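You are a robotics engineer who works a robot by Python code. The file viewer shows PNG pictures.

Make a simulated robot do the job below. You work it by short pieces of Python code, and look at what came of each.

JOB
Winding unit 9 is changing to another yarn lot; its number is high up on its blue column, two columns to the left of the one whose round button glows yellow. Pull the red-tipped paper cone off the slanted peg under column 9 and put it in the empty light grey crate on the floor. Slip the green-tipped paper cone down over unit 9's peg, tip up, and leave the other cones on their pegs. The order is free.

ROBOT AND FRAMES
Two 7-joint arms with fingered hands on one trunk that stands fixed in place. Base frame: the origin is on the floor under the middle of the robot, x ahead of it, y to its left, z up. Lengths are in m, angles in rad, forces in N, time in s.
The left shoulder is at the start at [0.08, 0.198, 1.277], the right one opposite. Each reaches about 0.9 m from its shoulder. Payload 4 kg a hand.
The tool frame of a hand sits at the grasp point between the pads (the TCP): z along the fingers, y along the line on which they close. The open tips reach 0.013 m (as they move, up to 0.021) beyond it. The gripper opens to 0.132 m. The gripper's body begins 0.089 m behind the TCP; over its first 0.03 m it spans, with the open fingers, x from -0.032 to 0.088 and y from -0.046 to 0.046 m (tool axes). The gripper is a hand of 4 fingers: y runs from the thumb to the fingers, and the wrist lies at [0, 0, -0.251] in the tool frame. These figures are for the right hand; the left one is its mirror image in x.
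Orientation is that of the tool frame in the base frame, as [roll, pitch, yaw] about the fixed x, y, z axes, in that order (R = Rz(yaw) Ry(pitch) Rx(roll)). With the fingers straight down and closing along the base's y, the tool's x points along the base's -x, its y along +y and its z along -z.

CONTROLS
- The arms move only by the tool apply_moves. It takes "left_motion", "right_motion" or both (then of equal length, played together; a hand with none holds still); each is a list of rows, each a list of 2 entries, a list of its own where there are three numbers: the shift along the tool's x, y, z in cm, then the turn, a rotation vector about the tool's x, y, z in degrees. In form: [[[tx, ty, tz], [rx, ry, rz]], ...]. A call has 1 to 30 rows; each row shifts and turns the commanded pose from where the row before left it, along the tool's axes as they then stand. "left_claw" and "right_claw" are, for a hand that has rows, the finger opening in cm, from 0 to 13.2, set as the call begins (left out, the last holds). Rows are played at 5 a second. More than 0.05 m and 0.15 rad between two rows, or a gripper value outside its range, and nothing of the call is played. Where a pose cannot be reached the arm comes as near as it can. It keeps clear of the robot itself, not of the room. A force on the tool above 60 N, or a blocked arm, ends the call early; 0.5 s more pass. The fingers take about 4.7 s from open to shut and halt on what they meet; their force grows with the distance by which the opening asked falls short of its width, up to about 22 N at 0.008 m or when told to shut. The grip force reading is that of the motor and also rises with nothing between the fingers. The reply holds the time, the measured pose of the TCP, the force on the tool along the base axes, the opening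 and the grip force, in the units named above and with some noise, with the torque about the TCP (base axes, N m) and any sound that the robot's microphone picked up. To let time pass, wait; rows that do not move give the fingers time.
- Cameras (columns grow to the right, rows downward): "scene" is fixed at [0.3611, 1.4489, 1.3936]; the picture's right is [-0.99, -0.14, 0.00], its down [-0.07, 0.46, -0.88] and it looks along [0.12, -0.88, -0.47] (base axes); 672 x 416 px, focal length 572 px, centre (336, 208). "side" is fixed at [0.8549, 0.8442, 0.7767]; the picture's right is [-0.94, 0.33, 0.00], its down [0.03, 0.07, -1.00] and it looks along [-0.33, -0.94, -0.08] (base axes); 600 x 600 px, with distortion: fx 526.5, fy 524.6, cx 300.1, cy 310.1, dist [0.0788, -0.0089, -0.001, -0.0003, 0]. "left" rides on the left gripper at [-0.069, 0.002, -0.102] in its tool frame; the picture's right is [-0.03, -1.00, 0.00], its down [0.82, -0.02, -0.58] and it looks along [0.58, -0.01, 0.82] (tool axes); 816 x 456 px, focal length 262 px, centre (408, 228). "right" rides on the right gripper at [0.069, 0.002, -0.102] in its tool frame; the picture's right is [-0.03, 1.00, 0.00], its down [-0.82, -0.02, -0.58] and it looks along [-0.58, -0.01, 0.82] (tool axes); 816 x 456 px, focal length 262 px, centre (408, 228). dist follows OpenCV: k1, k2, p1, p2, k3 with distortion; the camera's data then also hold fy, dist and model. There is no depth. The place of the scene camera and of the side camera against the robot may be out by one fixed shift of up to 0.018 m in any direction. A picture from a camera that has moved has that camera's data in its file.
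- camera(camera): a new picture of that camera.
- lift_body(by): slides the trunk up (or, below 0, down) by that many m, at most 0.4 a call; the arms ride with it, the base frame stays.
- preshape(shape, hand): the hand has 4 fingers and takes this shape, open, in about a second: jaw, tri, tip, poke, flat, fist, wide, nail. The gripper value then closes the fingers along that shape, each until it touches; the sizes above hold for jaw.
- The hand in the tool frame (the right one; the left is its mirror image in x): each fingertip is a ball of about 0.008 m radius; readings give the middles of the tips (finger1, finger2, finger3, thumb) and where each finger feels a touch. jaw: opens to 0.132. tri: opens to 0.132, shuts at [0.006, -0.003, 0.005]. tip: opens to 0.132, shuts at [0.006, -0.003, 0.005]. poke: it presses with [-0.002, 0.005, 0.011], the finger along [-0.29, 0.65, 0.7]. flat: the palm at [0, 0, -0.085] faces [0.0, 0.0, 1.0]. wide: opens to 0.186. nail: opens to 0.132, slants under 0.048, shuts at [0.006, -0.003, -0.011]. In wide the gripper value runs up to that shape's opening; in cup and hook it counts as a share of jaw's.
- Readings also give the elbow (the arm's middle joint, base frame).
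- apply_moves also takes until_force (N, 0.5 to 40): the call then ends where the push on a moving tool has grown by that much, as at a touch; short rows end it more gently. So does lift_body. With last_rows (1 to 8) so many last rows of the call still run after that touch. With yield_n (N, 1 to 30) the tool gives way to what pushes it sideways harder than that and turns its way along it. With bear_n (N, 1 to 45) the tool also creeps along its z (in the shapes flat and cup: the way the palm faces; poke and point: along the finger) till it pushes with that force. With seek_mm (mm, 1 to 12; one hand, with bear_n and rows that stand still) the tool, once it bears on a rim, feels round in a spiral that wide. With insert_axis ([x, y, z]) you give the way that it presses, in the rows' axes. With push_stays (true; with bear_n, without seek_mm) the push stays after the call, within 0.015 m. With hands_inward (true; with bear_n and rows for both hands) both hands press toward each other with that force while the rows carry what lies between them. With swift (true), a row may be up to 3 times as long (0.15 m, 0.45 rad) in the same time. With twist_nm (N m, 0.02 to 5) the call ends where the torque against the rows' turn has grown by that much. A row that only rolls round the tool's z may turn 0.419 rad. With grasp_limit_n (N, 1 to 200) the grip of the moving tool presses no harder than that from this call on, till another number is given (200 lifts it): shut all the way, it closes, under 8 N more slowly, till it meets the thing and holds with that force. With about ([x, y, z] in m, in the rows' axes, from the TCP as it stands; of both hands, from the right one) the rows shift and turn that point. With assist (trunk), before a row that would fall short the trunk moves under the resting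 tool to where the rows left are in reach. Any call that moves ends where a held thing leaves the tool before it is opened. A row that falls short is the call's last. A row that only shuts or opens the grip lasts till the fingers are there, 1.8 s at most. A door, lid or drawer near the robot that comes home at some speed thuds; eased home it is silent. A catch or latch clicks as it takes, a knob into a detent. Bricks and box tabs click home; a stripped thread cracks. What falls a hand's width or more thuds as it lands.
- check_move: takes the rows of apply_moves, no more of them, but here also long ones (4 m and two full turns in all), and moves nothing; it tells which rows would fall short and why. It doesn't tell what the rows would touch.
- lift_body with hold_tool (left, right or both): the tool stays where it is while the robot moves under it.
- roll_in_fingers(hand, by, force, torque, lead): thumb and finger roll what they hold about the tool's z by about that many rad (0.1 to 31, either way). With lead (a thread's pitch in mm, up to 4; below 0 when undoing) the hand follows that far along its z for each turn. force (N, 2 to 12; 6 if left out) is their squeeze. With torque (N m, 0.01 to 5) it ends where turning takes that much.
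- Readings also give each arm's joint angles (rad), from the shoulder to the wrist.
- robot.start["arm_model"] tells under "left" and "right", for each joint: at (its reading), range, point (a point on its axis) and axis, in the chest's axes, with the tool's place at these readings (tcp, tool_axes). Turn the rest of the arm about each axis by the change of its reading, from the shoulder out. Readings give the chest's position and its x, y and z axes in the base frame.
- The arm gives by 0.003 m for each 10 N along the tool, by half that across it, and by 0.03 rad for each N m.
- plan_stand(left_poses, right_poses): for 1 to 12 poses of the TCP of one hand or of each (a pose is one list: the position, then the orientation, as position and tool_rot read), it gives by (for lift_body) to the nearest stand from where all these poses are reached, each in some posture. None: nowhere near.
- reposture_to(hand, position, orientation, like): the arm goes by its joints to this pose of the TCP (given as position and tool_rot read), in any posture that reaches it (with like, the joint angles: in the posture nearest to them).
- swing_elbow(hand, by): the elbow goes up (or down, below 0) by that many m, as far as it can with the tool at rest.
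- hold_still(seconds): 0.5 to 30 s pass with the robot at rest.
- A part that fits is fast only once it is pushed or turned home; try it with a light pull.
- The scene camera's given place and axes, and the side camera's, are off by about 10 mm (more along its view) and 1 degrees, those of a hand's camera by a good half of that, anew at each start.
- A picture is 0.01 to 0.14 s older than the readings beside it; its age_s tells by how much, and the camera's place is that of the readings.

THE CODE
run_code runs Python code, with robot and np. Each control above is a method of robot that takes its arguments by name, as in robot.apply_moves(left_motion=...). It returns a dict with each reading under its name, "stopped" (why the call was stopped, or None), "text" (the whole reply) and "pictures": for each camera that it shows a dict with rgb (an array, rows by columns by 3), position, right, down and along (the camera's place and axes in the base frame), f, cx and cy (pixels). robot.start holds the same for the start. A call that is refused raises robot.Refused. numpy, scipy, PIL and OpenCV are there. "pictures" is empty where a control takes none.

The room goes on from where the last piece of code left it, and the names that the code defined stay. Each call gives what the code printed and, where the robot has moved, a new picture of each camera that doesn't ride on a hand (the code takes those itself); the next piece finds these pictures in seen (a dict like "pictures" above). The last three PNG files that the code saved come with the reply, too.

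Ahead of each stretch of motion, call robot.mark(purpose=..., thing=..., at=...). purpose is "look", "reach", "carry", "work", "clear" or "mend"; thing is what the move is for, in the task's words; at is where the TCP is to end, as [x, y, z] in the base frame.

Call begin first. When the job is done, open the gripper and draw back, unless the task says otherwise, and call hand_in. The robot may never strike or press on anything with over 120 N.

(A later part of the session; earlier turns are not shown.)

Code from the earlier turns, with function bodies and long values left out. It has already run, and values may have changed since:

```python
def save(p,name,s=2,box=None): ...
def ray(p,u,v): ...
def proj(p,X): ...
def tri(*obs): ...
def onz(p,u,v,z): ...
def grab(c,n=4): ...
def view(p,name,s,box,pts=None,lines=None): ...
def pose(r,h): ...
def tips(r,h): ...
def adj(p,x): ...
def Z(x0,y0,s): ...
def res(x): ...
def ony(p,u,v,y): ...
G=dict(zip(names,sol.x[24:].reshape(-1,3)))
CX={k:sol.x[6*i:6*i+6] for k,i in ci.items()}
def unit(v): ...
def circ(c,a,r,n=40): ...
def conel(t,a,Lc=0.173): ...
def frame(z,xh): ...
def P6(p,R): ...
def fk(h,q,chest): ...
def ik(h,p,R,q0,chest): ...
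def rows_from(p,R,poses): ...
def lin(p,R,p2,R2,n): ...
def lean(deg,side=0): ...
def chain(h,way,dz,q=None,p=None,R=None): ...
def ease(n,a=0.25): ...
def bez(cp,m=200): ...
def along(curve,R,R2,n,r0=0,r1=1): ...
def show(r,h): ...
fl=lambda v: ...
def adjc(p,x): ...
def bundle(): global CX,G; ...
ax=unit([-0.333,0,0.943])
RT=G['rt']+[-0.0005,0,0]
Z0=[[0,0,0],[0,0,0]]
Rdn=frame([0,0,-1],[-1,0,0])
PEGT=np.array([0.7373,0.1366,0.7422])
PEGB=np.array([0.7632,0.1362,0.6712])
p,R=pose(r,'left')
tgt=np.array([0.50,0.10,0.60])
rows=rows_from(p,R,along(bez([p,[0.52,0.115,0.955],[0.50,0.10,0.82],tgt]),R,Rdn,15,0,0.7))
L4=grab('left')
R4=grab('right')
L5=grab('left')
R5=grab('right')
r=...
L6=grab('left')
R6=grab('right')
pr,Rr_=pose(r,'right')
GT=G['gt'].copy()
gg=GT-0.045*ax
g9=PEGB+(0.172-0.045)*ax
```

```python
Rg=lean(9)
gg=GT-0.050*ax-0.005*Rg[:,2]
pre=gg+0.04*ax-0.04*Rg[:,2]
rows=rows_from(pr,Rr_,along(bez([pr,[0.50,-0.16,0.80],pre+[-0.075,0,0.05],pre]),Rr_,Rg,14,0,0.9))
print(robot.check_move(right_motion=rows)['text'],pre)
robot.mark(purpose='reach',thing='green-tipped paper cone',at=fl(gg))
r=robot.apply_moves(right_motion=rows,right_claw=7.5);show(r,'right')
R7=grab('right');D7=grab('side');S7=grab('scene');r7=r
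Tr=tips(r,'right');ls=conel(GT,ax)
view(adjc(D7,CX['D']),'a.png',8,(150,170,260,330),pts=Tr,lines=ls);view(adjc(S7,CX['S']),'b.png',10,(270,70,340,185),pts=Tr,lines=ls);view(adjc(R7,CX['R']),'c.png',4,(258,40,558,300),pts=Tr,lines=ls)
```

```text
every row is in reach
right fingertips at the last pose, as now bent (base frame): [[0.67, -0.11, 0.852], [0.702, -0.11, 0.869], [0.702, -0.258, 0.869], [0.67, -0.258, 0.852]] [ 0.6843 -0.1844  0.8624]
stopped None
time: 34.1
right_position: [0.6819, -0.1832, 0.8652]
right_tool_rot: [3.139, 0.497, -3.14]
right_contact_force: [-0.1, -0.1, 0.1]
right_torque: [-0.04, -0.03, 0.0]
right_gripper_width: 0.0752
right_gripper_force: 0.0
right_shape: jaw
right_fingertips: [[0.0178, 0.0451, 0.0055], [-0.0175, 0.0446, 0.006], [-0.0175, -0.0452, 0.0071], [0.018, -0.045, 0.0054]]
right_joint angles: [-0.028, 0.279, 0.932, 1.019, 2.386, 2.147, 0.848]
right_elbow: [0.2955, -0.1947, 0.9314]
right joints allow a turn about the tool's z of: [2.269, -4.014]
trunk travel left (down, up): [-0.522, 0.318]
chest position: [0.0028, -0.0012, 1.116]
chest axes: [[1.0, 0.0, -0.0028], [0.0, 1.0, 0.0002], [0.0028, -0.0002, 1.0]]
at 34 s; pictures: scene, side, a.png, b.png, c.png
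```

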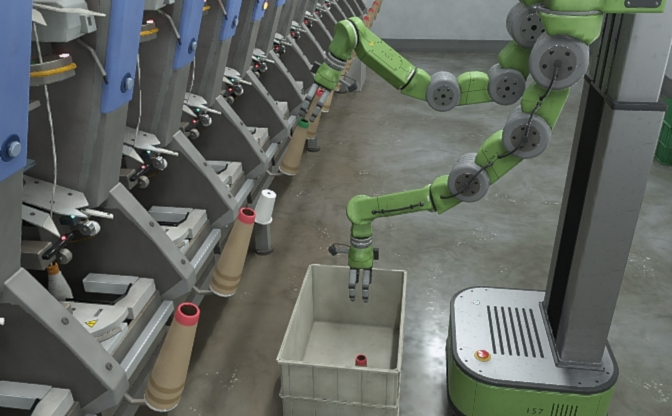

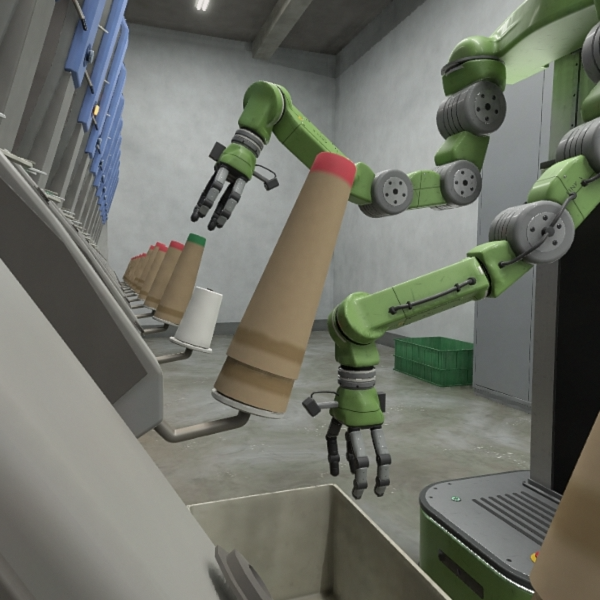

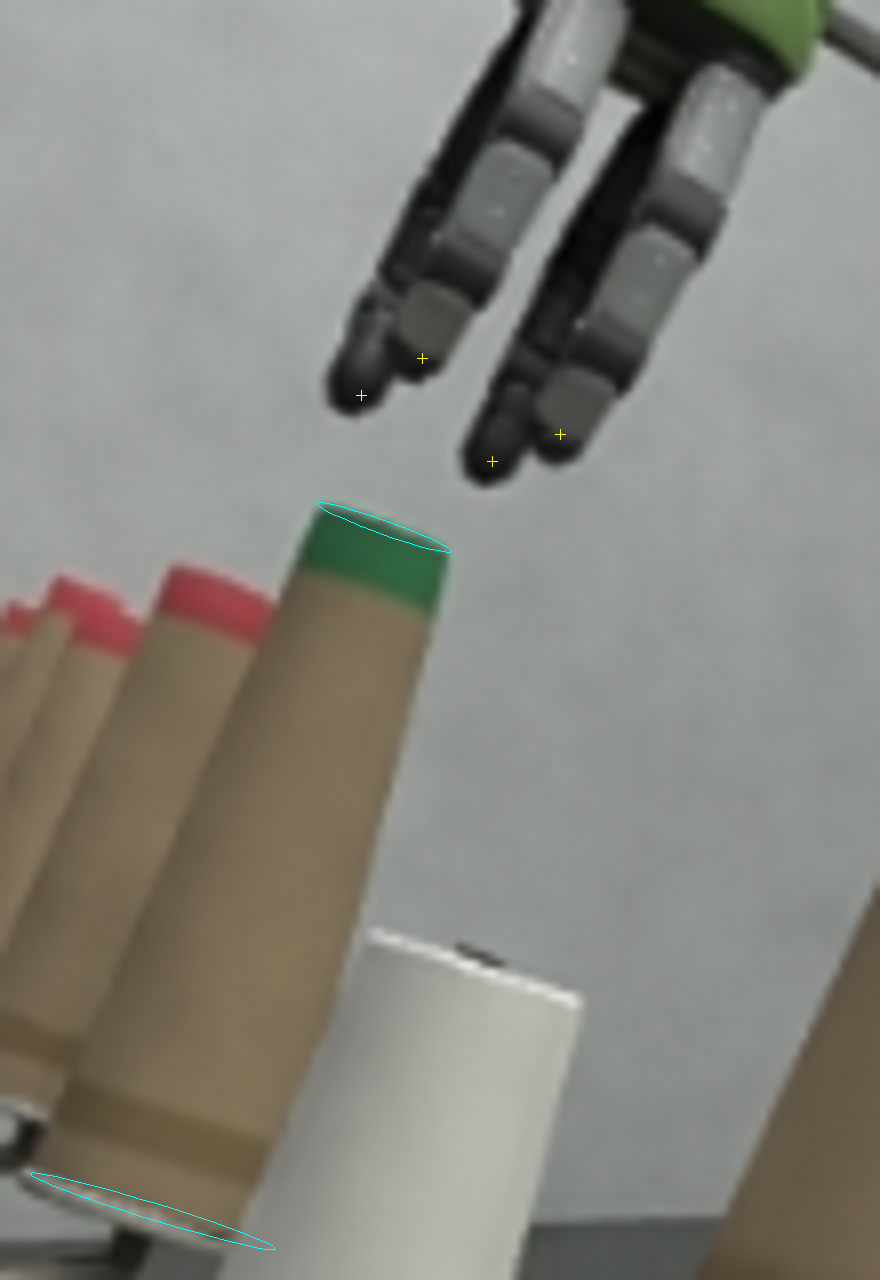

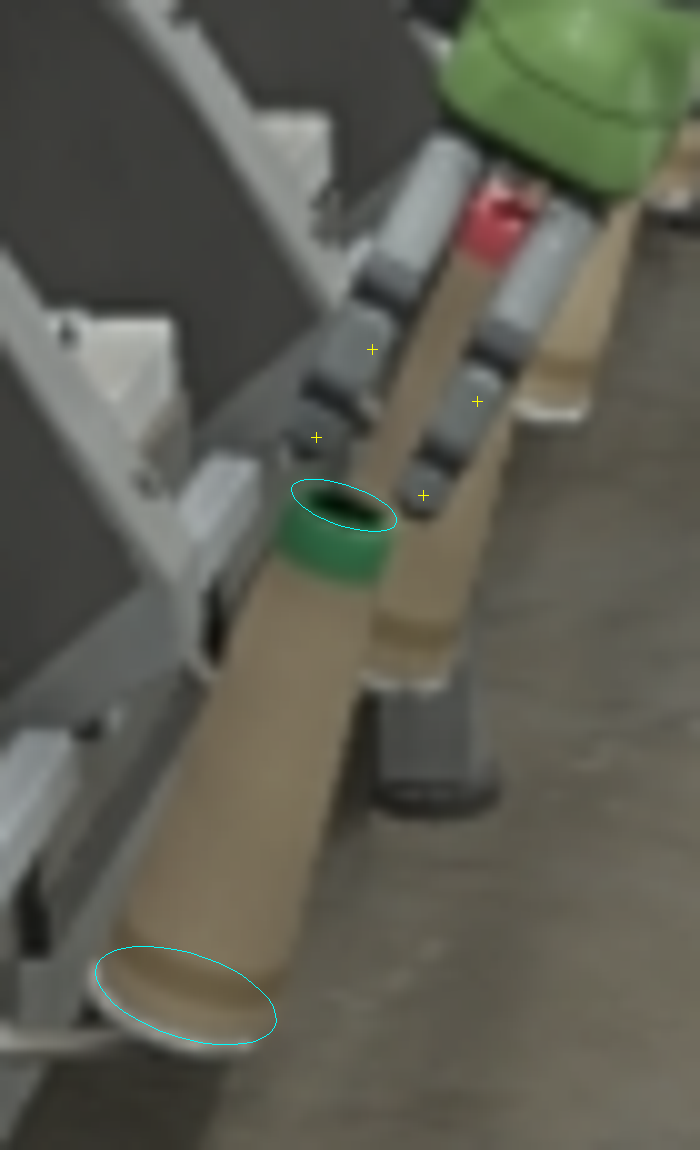

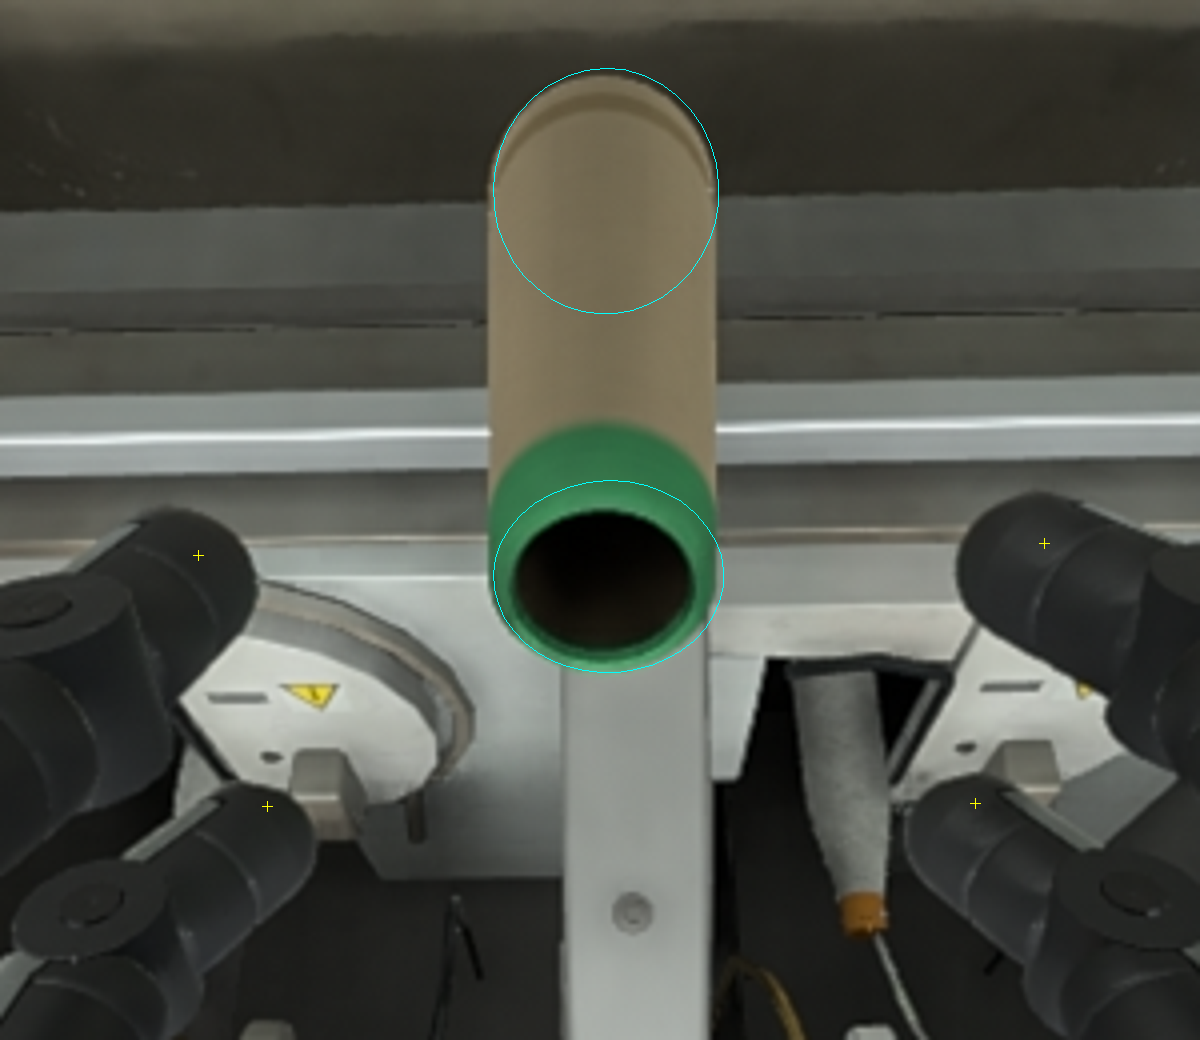

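```python
p,R=pose(r,'right');p=p+[0.001,0,0]
rows=rows_from(p,R,along(bez([p,gg]),R,Rg,6))
r=robot.apply_moves(right_motion=rows);print(r['stopped'],r['right_position'],r['right_contact_force'],gg)
if r['stopped'] is None and np.linalg.norm(pose(r,'right')[0]-gg)<0.005:
    r=robot.apply_moves(right_motion=[Z0]*2,right_claw=0,grasp_limit_n=12);show(r,'right')
R8=grab('right');D8=grab('side');r8=r
view(adjc(D8,CX['D']),'a.png',7,(150,170,260,330),lines=ls);view(adjc(R8,CX['R']),'c.png',3,(258,40,558,360),lines=ls)
```

```text
None [0.7165, -0.186, 0.7879] [1.0, 0.1, 0.1] [ 0.7167 -0.1844  0.7895]
stopped None
time: 38.5
right_position: [0.7163, -0.1858, 0.7877]
right_tool_rot: [3.139, 0.493, 3.137]
right_contact_force: [-0.4, 0.5, -0.1]
right_mean force: [-0.11, 0.02, 0.01]
right_torque: [0.06, -0.01, -0.02]
right_gripper_width: 0.0208
right_gripper_force: 8.2
right_shape: jaw
right_fingertips: [[0.0181, 0.0201, 0.0043], [-0.0182, 0.0169, 0.0046], [-0.0187, -0.0157, 0.0051], [0.0197, -0.0177, 0.0048]]
right_touch: [[0.0154, 0.015, 0.0062], [-0.0143, 0.0142, 0.005], [-0.0143, -0.0117, 0.0052], [0.0152, -0.0139, 0.0054]]
right_joint angles: [-0.024, 0.374, 0.693, 0.958, 2.541, 1.852, 1.012]
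right_elbow: [0.3054, -0.1936, 0.9118]
right joints allow a turn about the tool's z of: [1.92, -4.014]
trunk travel left (down, up): [-0.522, 0.318]
chest position: [0.0029, -0.0011, 1.116]
chest axes: [[1.0, 0.0, -0.0028], [0.0, 1.0, 0.0002], [0.0028, -0.0002, 1.0]]
at 39 s; pictures: scene, side, a.png, c.png
```

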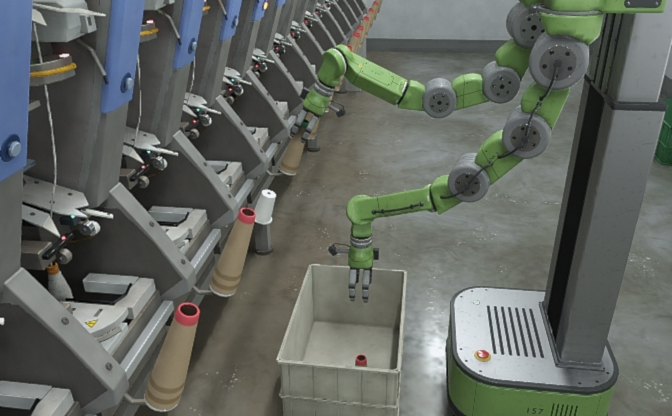

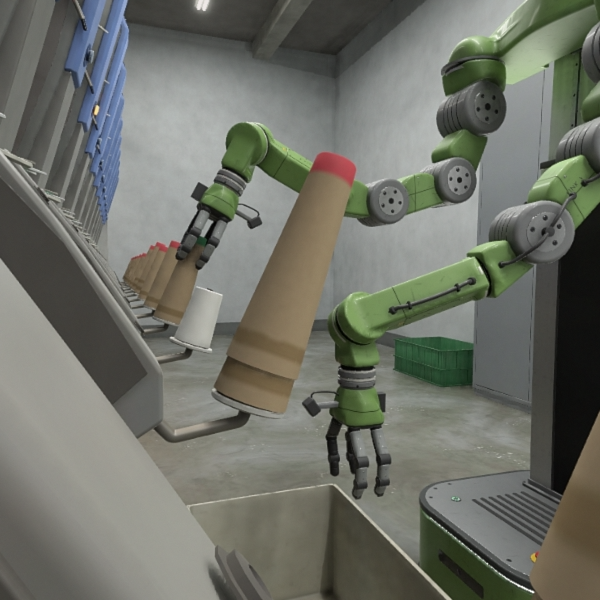

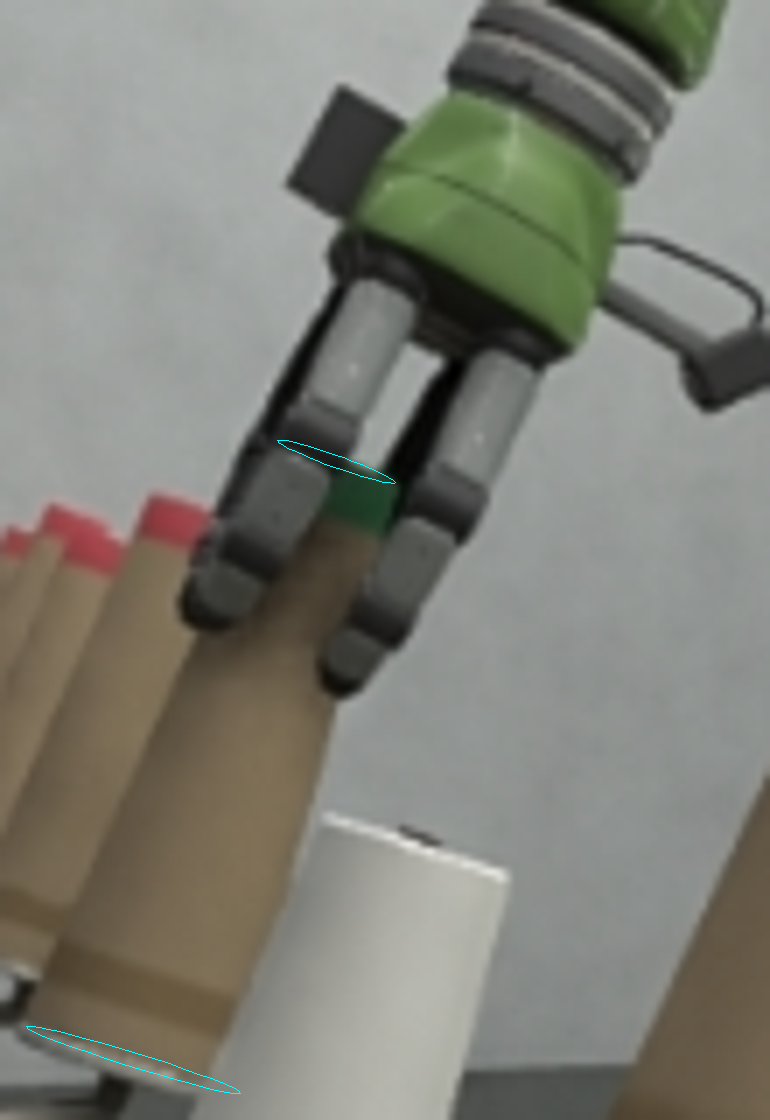

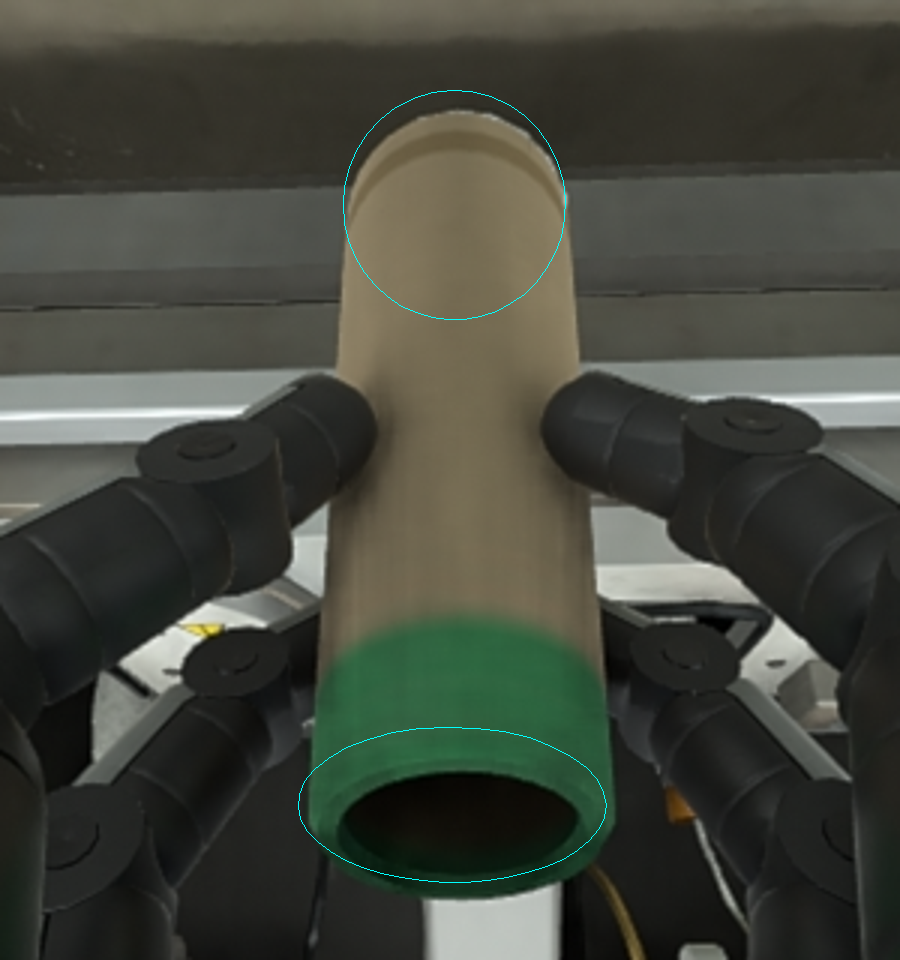

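```python
p,R=pose(r,'right');pg=p.copy()
off=RT-GT;off[2]=0;print(off)
g9=pg+off
c1=bez([p,p+0.085*ax],50)
c2=bez([p+0.085*ax,p+0.135*ax,p+0.135*ax+0.1*off,g9+0.135*ax-0.1*off,g9+0.125*ax,g9+0.098*ax],300)
curve=np.vstack([c1,c2[1:]])
# slower along the peg, quicker across
d=np.r_[0,np.cumsum(np.linalg.norm(np.diff(curve,axis=0),axis=1))]
steps=np.array([.5,1,1.5,1.8,1.8,1.8,1.8,2.2,3,3.8,4.2,4.2,4.2,3.8,3.2,2.6,2,1.3,.6]);s=np.cumsum(steps)/steps.sum()*d[-1];print(d[-1],steps.sum())
poses=[(np.array([np.interp(x,d,curve[:,i]) for i in range(3)]),R) for x in s]
print(np.array([[(q-p)@ax,(q-p)[1]] for q,_ in poses]))
rows=rows_from(p,R,poses)
ck=robot.check_move(right_motion=rows)['text'];print(ck)
if ck.startswith('every'):
    robot.mark(purpose='carry',thing='green-tipped paper cone onto unit 9 peg',at=fl(g9))
    r=robot.apply_moves(right_motion=rows);show(r,'right')
R9=grab('right');D9=grab('side');S9=grab('scene');r9=r
pax=unit(PEGT-PEGB);print(pax)
pl_=[circ(PEGT,ax,0.019),circ(PEGB,ax,0.030)]
ls=conel(PEGB+(0.172+0.098)*ax,ax,0.172)+pl_
view(adjc(D9,CX['D']),'a.png',5,(150,130,310,370),lines=ls);view(adjc(S9,CX['S']),'b.png',8,(230,100,330,235),lines=ls);view(adjc(R9,CX['R']),'c.png',3,(258,20,558,360),lines=ls)
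```

```text
[0.0018 0.3209 0.    ]
0.4393747346147532 45.3
[[ 0.0048 -0.    ]
 [ 0.0145 -0.    ]
 [ 0.0291  0.    ]
 [ 0.0466  0.    ]
 [ 0.064   0.    ]
 [ 0.0815  0.    ]
 [ 0.0988  0.0017]
 [ 0.1146  0.0151]
 [ 0.1237  0.0427]
 [ 0.1283  0.0792]
 [ 0.1302  0.1199]
 [ 0.1304  0.1606]
 [ 0.1293  0.2014]
 [ 0.1271  0.2381]
 [ 0.1238  0.269 ]
 [ 0.1192  0.2938]
 [ 0.1124  0.3119]
 [ 0.1031  0.3201]
 [ 0.0974  0.3209]]
every row is in reach
right fingertips at the last pose, as now bent (base frame): [[0.673, 0.156, 0.868], [0.705, 0.153, 0.885], [0.705, 0.12, 0.885], [0.672, 0.118, 0.867]]
stopped None
time: 43.4
right_position: [0.6863, 0.1363, 0.8793]
right_tool_rot: [3.141, 0.493, 3.137]
right_contact_force: [0.1, 0.1, -0.2]
right_torque: [0.05, 0.03, -0.01]
right_gripper_width: 0.0205
right_gripper_force: 8.4
right_shape: jaw
right_fingertips: [[0.0183, 0.0194, 0.0062], [-0.0182, 0.0169, 0.0046], [-0.0187, -0.0157, 0.0051], [0.019, -0.0188, 0.0059]]
right_touch: [[0.0147, 0.0159, 0.0055], [-0.0147, 0.0141, 0.0043], [-0.0137, -0.0129, 0.0056], [0.0143, -0.0158, 0.0065]]
right_joint angles: [-0.602, 0.845, 0.503, 0.675, 2.229, 1.957, 1.473]
right_elbow: [0.3288, -0.0294, 1.0029]
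right joints allow a turn about the tool's z of: [1.571, -4.538]
trunk travel left (down, up): [-0.522, 0.318]
chest position: [0.0036, 0.0005, 1.1153]
chest axes: [[1.0, 0.0, -0.003], [0.0, 1.0, -0.0008], [0.003, 0.0008, 1.0]]
[-0.3427  0.0053  0.9394]
at 43 s; pictures: scene, side, a.png, b.png, c.png
```

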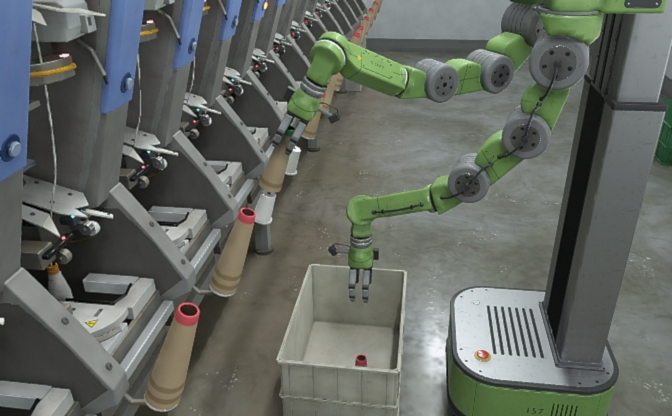

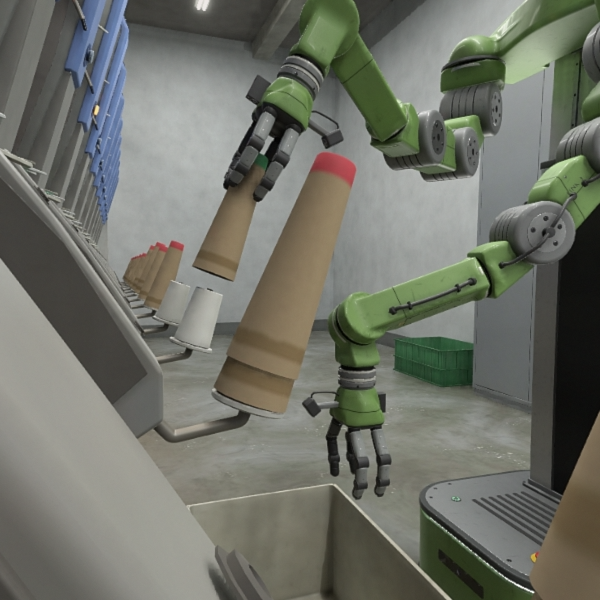

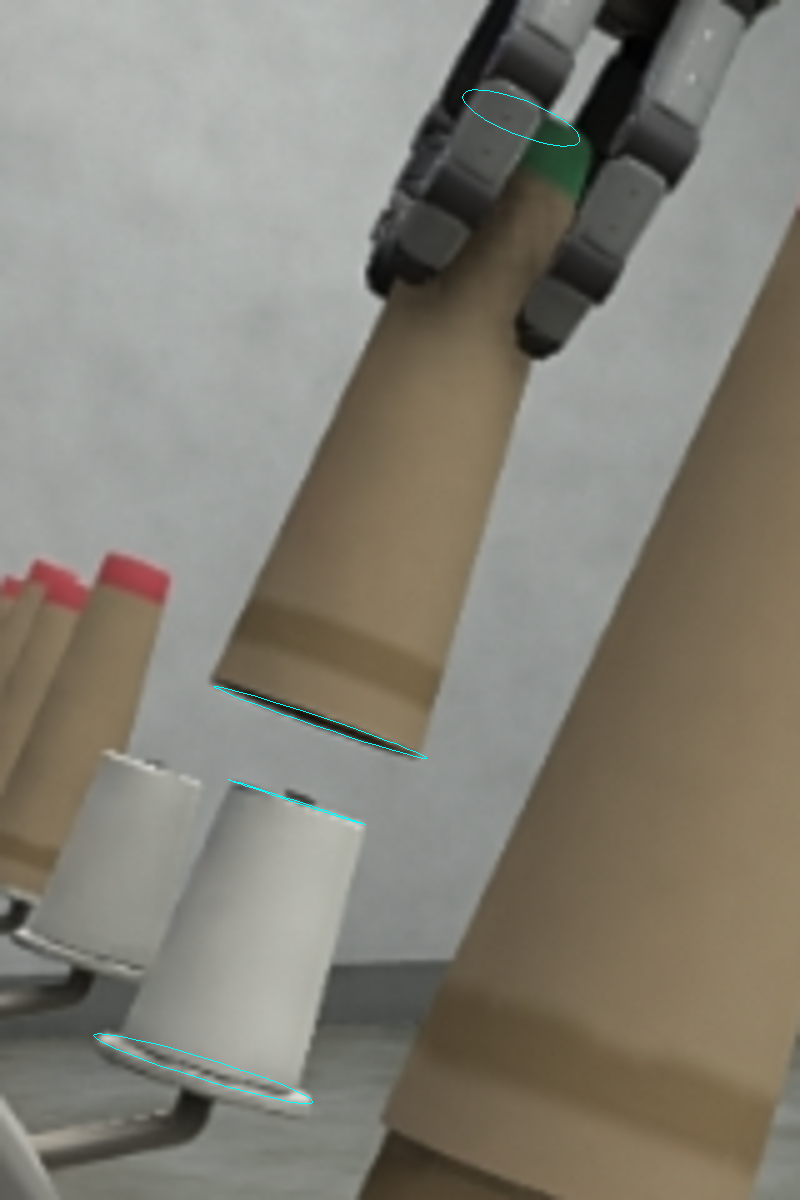

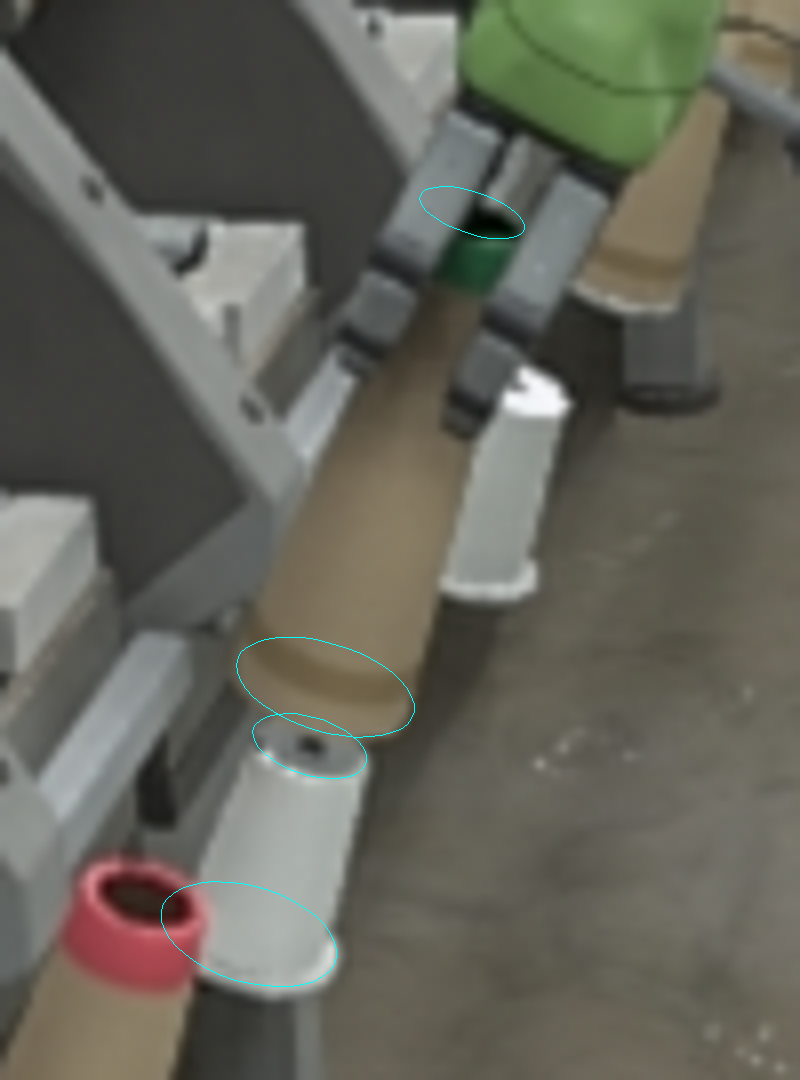

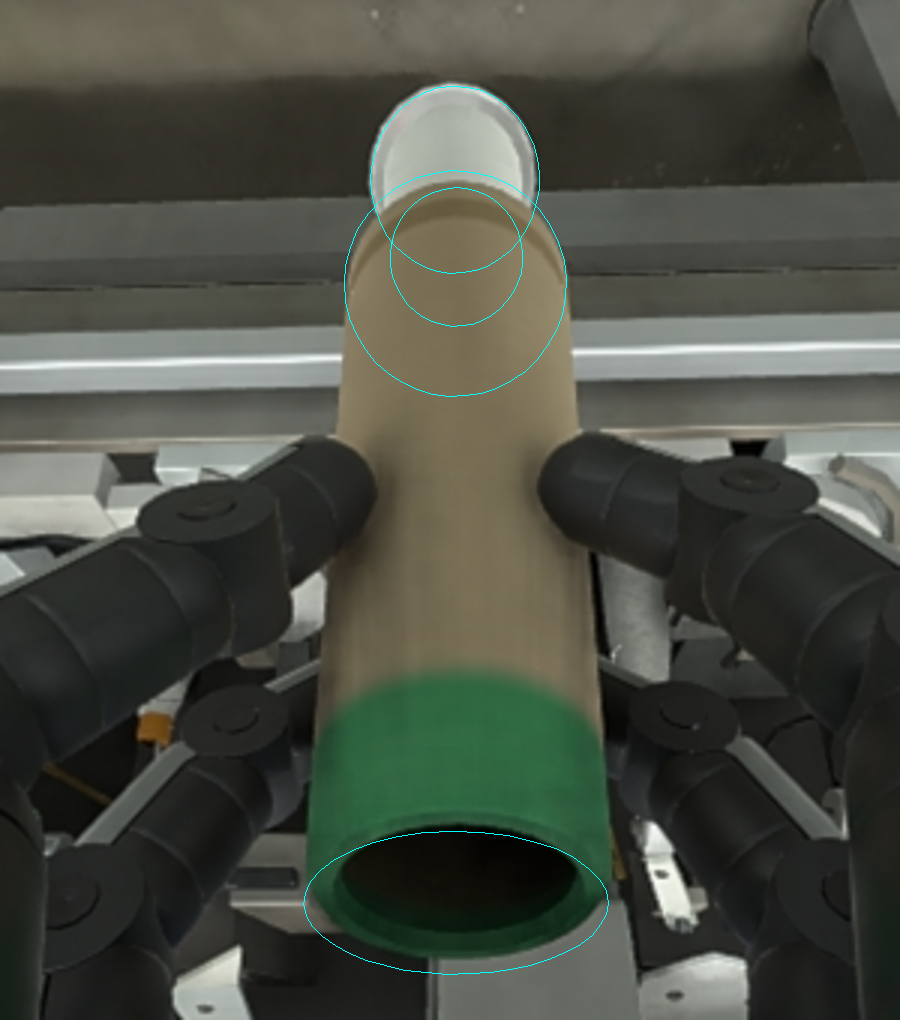

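```python
p,R=pose(r,'right');p0=p.copy();tgt=p-0.104*ax
rows=rows_from(p,R,lin(p,R,tgt,R,21))
ck=robot.check_move(right_motion=rows)['text'];print(ck)
robot.mark(purpose='carry',thing='green-tipped paper cone down over unit 9 peg',at=fl(p-0.098*ax))
r=robot.apply_moves(right_motion=rows,until_force=4);show(r,'right')
print('went',(p0-pose(r,'right')[0])@ax)
R10=grab('right');D10=grab('side');S10=grab('scene')
ls=conel(G['rt'],ax,0.172)
view(adjc(D10,CX['D']),'a.png',9,(140,205,260,370));view(adjc(R10,CX['R']),'c.png',3,(258,20,558,360))
```

```text
every row is in reach
right fingertips at the last pose, as now bent (base frame): [[0.708, 0.156, 0.768], [0.739, 0.153, 0.786], [0.739, 0.12, 0.786], [0.706, 0.117, 0.769]]
stopped stopped in row 21 (right hand): the force on the tool changed by as much as was asked; the commanded pose now lies on the row's line, as far along as the tool got
time: 48.3
right_position: [0.7185, 0.1352, 0.7893]
right_tool_rot: [-3.141, 0.492, 3.134]
right_contact_force: [-1.1, 0.7, 0.3]
right_torque: [-0.01, 0.05, 0.0]
right_gripper_width: 0.0205
right_gripper_force: 9.8
right_shape: jaw
right_fingertips: [[0.0183, 0.0194, 0.0062], [-0.0182, 0.0169, 0.0046], [-0.0187, -0.0157, 0.0051], [0.0183, -0.0183, 0.0045]]
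right_touch: [[0.0154, 0.0156, 0.006], [-0.0144, 0.0136, 0.0052], [-0.014, -0.0123, 0.0058], [0.0147, -0.0148, 0.0059]]
right_joint angles: [-0.571, 0.981, 0.204, 0.567, 2.4, 1.592, 1.684]
right_elbow: [0.34, -0.0295, 0.9917]
right joints allow a turn about the tool's z of: [1.222, -4.712]
trunk travel left (down, up): [-0.526, 0.314]
chest position: [0.0035, 0.0005, 1.1153]
chest axes: [[1.0, 0.0, -0.0028], [0.0, 1.0, -0.0008], [0.0028, 0.0008, 1.0]]
stopped in row 21 (right hand): the force on the tool changed by as much as was asked; the commanded pose now lies on the row's line, as far along as the tool got
went 0.09558600479319602
at 48 s; pictures: scene, side, a.png, c.png
```

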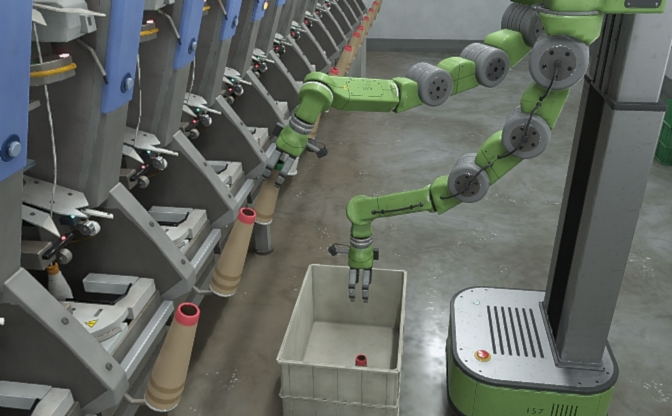

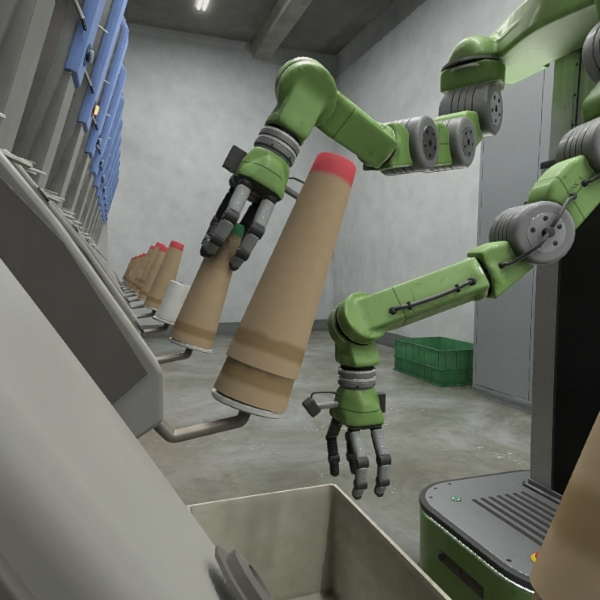

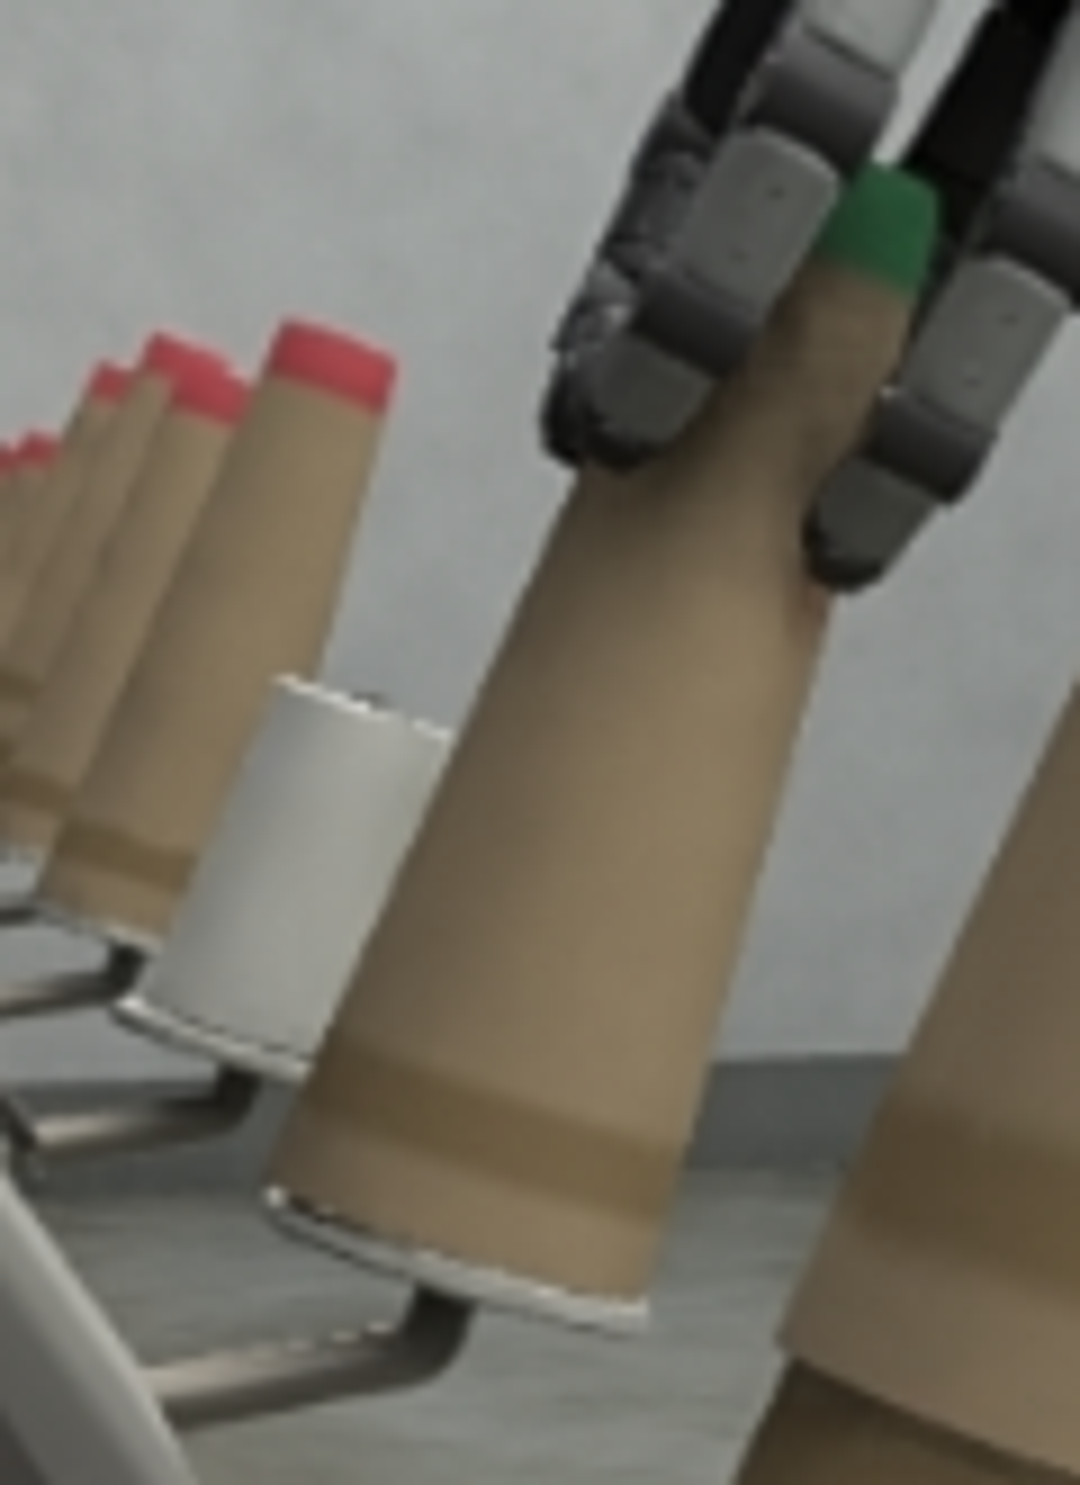

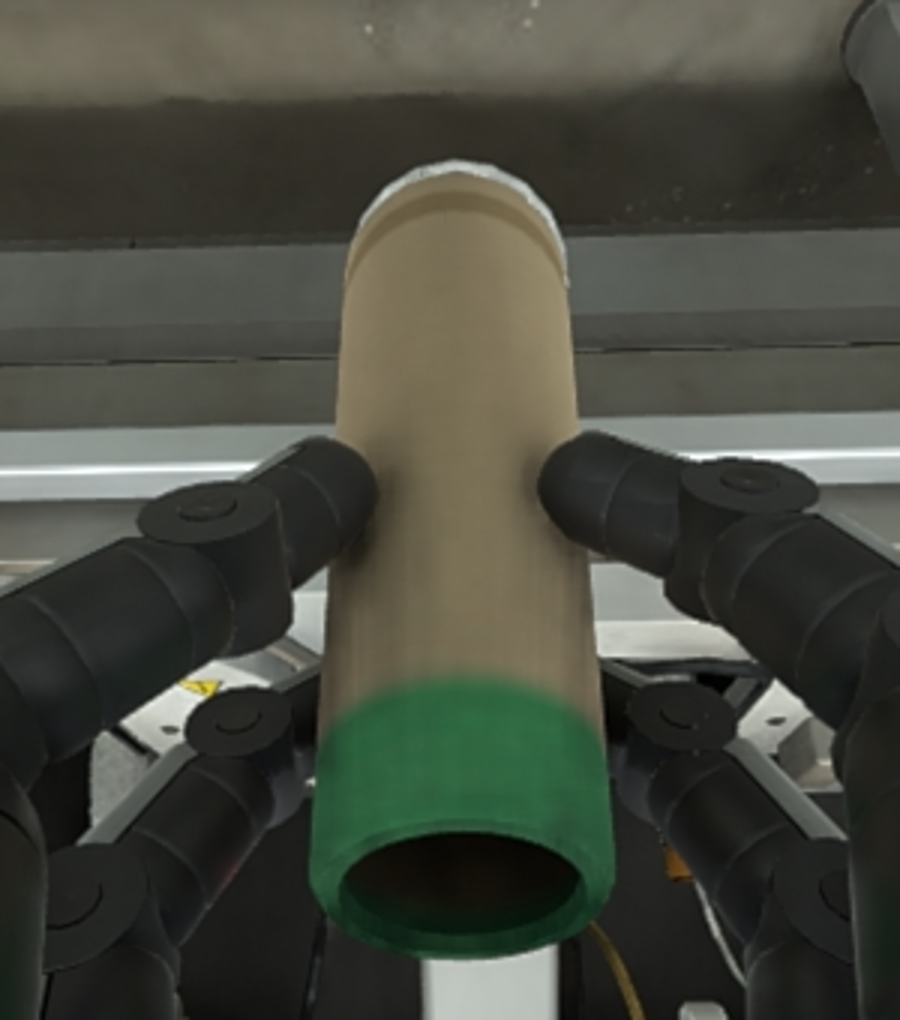

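```python
p,R=pose(r,'right');tgt=np.array([0.57,0.04,0.90])
curve=np.vstack([bez([p,p-0.06*R[:,2]],30),bez([p-0.06*R[:,2],p-0.125*R[:,2],tgt])[1:]])
rows=rows_from(p,R,along(curve,R,R,10))
print(robot.check_move(right_motion=rows)['text'])
robot.mark(purpose='clear',thing='green-tipped paper cone on unit 9 peg',at=fl(tgt))
r=robot.apply_moves(right_motion=[Z0],right_claw=7.5);print(r['stopped'],r['right_gripper_width'],r.get('right_touch'))
if r['right_gripper_width']>0.055:
    r=robot.apply_moves(right_motion=rows);print(r['text'])
R11=grab('right');D11=grab('side');L11=grab('left')
view(D11,'a.png',9,(140,205,260,370));view(R11,'b.png',2,(0,0,816,456));view(L11,'c.png',2,(108,0,708,400))
```

```text
every row is in reach
right fingertips at the last pose, as now bent (base frame): [[0.557, 0.06, 0.885], [0.588, 0.057, 0.903], [0.588, 0.024, 0.903], [0.556, 0.022, 0.886]]
None 0.0753 None
time: 52.3
left_position: [0.4991, 0.0986, 0.4332]
left_tool_rot: [-3.139, -0.004, 3.141]
left_contact_force: [-0.4, -0.7, 0.0]
left_torque: [0.03, 0.0, 0.03]
left_gripper_width: 0.0701
left_gripper_force: 0.0
left_shape: jaw
left_fingertips: [[-0.0173, 0.0416, 0.0048], [0.018, 0.0433, 0.0068], [0.0182, -0.0428, 0.0057], [-0.0175, -0.0429, 0.0046]]
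left_joint angles: [-0.232, 0.253, 0.244, 0.73, 2.728, 1.45, -1.761]
left_elbow: [0.2284, 0.1628, 0.8207]
right_position: [0.5684, 0.0411, 0.8992]
right_tool_rot: [-3.141, 0.495, 3.14]
right_contact_force: [-0.3, 0.1, 0.4]
right_torque: [-0.03, -0.01, 0.02]
right_gripper_width: 0.0757
right_gripper_force: 0.0
right_shape: jaw
right_fingertips: [[0.0173, 0.0462, 0.0059], [-0.0187, 0.0455, 0.0059], [-0.018, -0.0456, 0.0053], [0.0182, -0.0447, 0.0053]]
right_joint angles: [-0.574, 0.145, 1.105, 1.103, 1.901, 2.468, 1.033]
right_elbow: [0.2436, -0.0924, 0.9277]
right joints allow a turn about the tool's z of: [2.269, -4.363]
trunk travel left (down, up): [-0.526, 0.314]
chest position: [0.003, 0.0009, 1.116]
chest axes: [[1.0, 0.0, -0.0024], [0.0, 1.0, -0.0004], [0.0024, 0.0004, 1.0]]
at 52 s; pictures: scene, side, a.png, b.png, c.png
```

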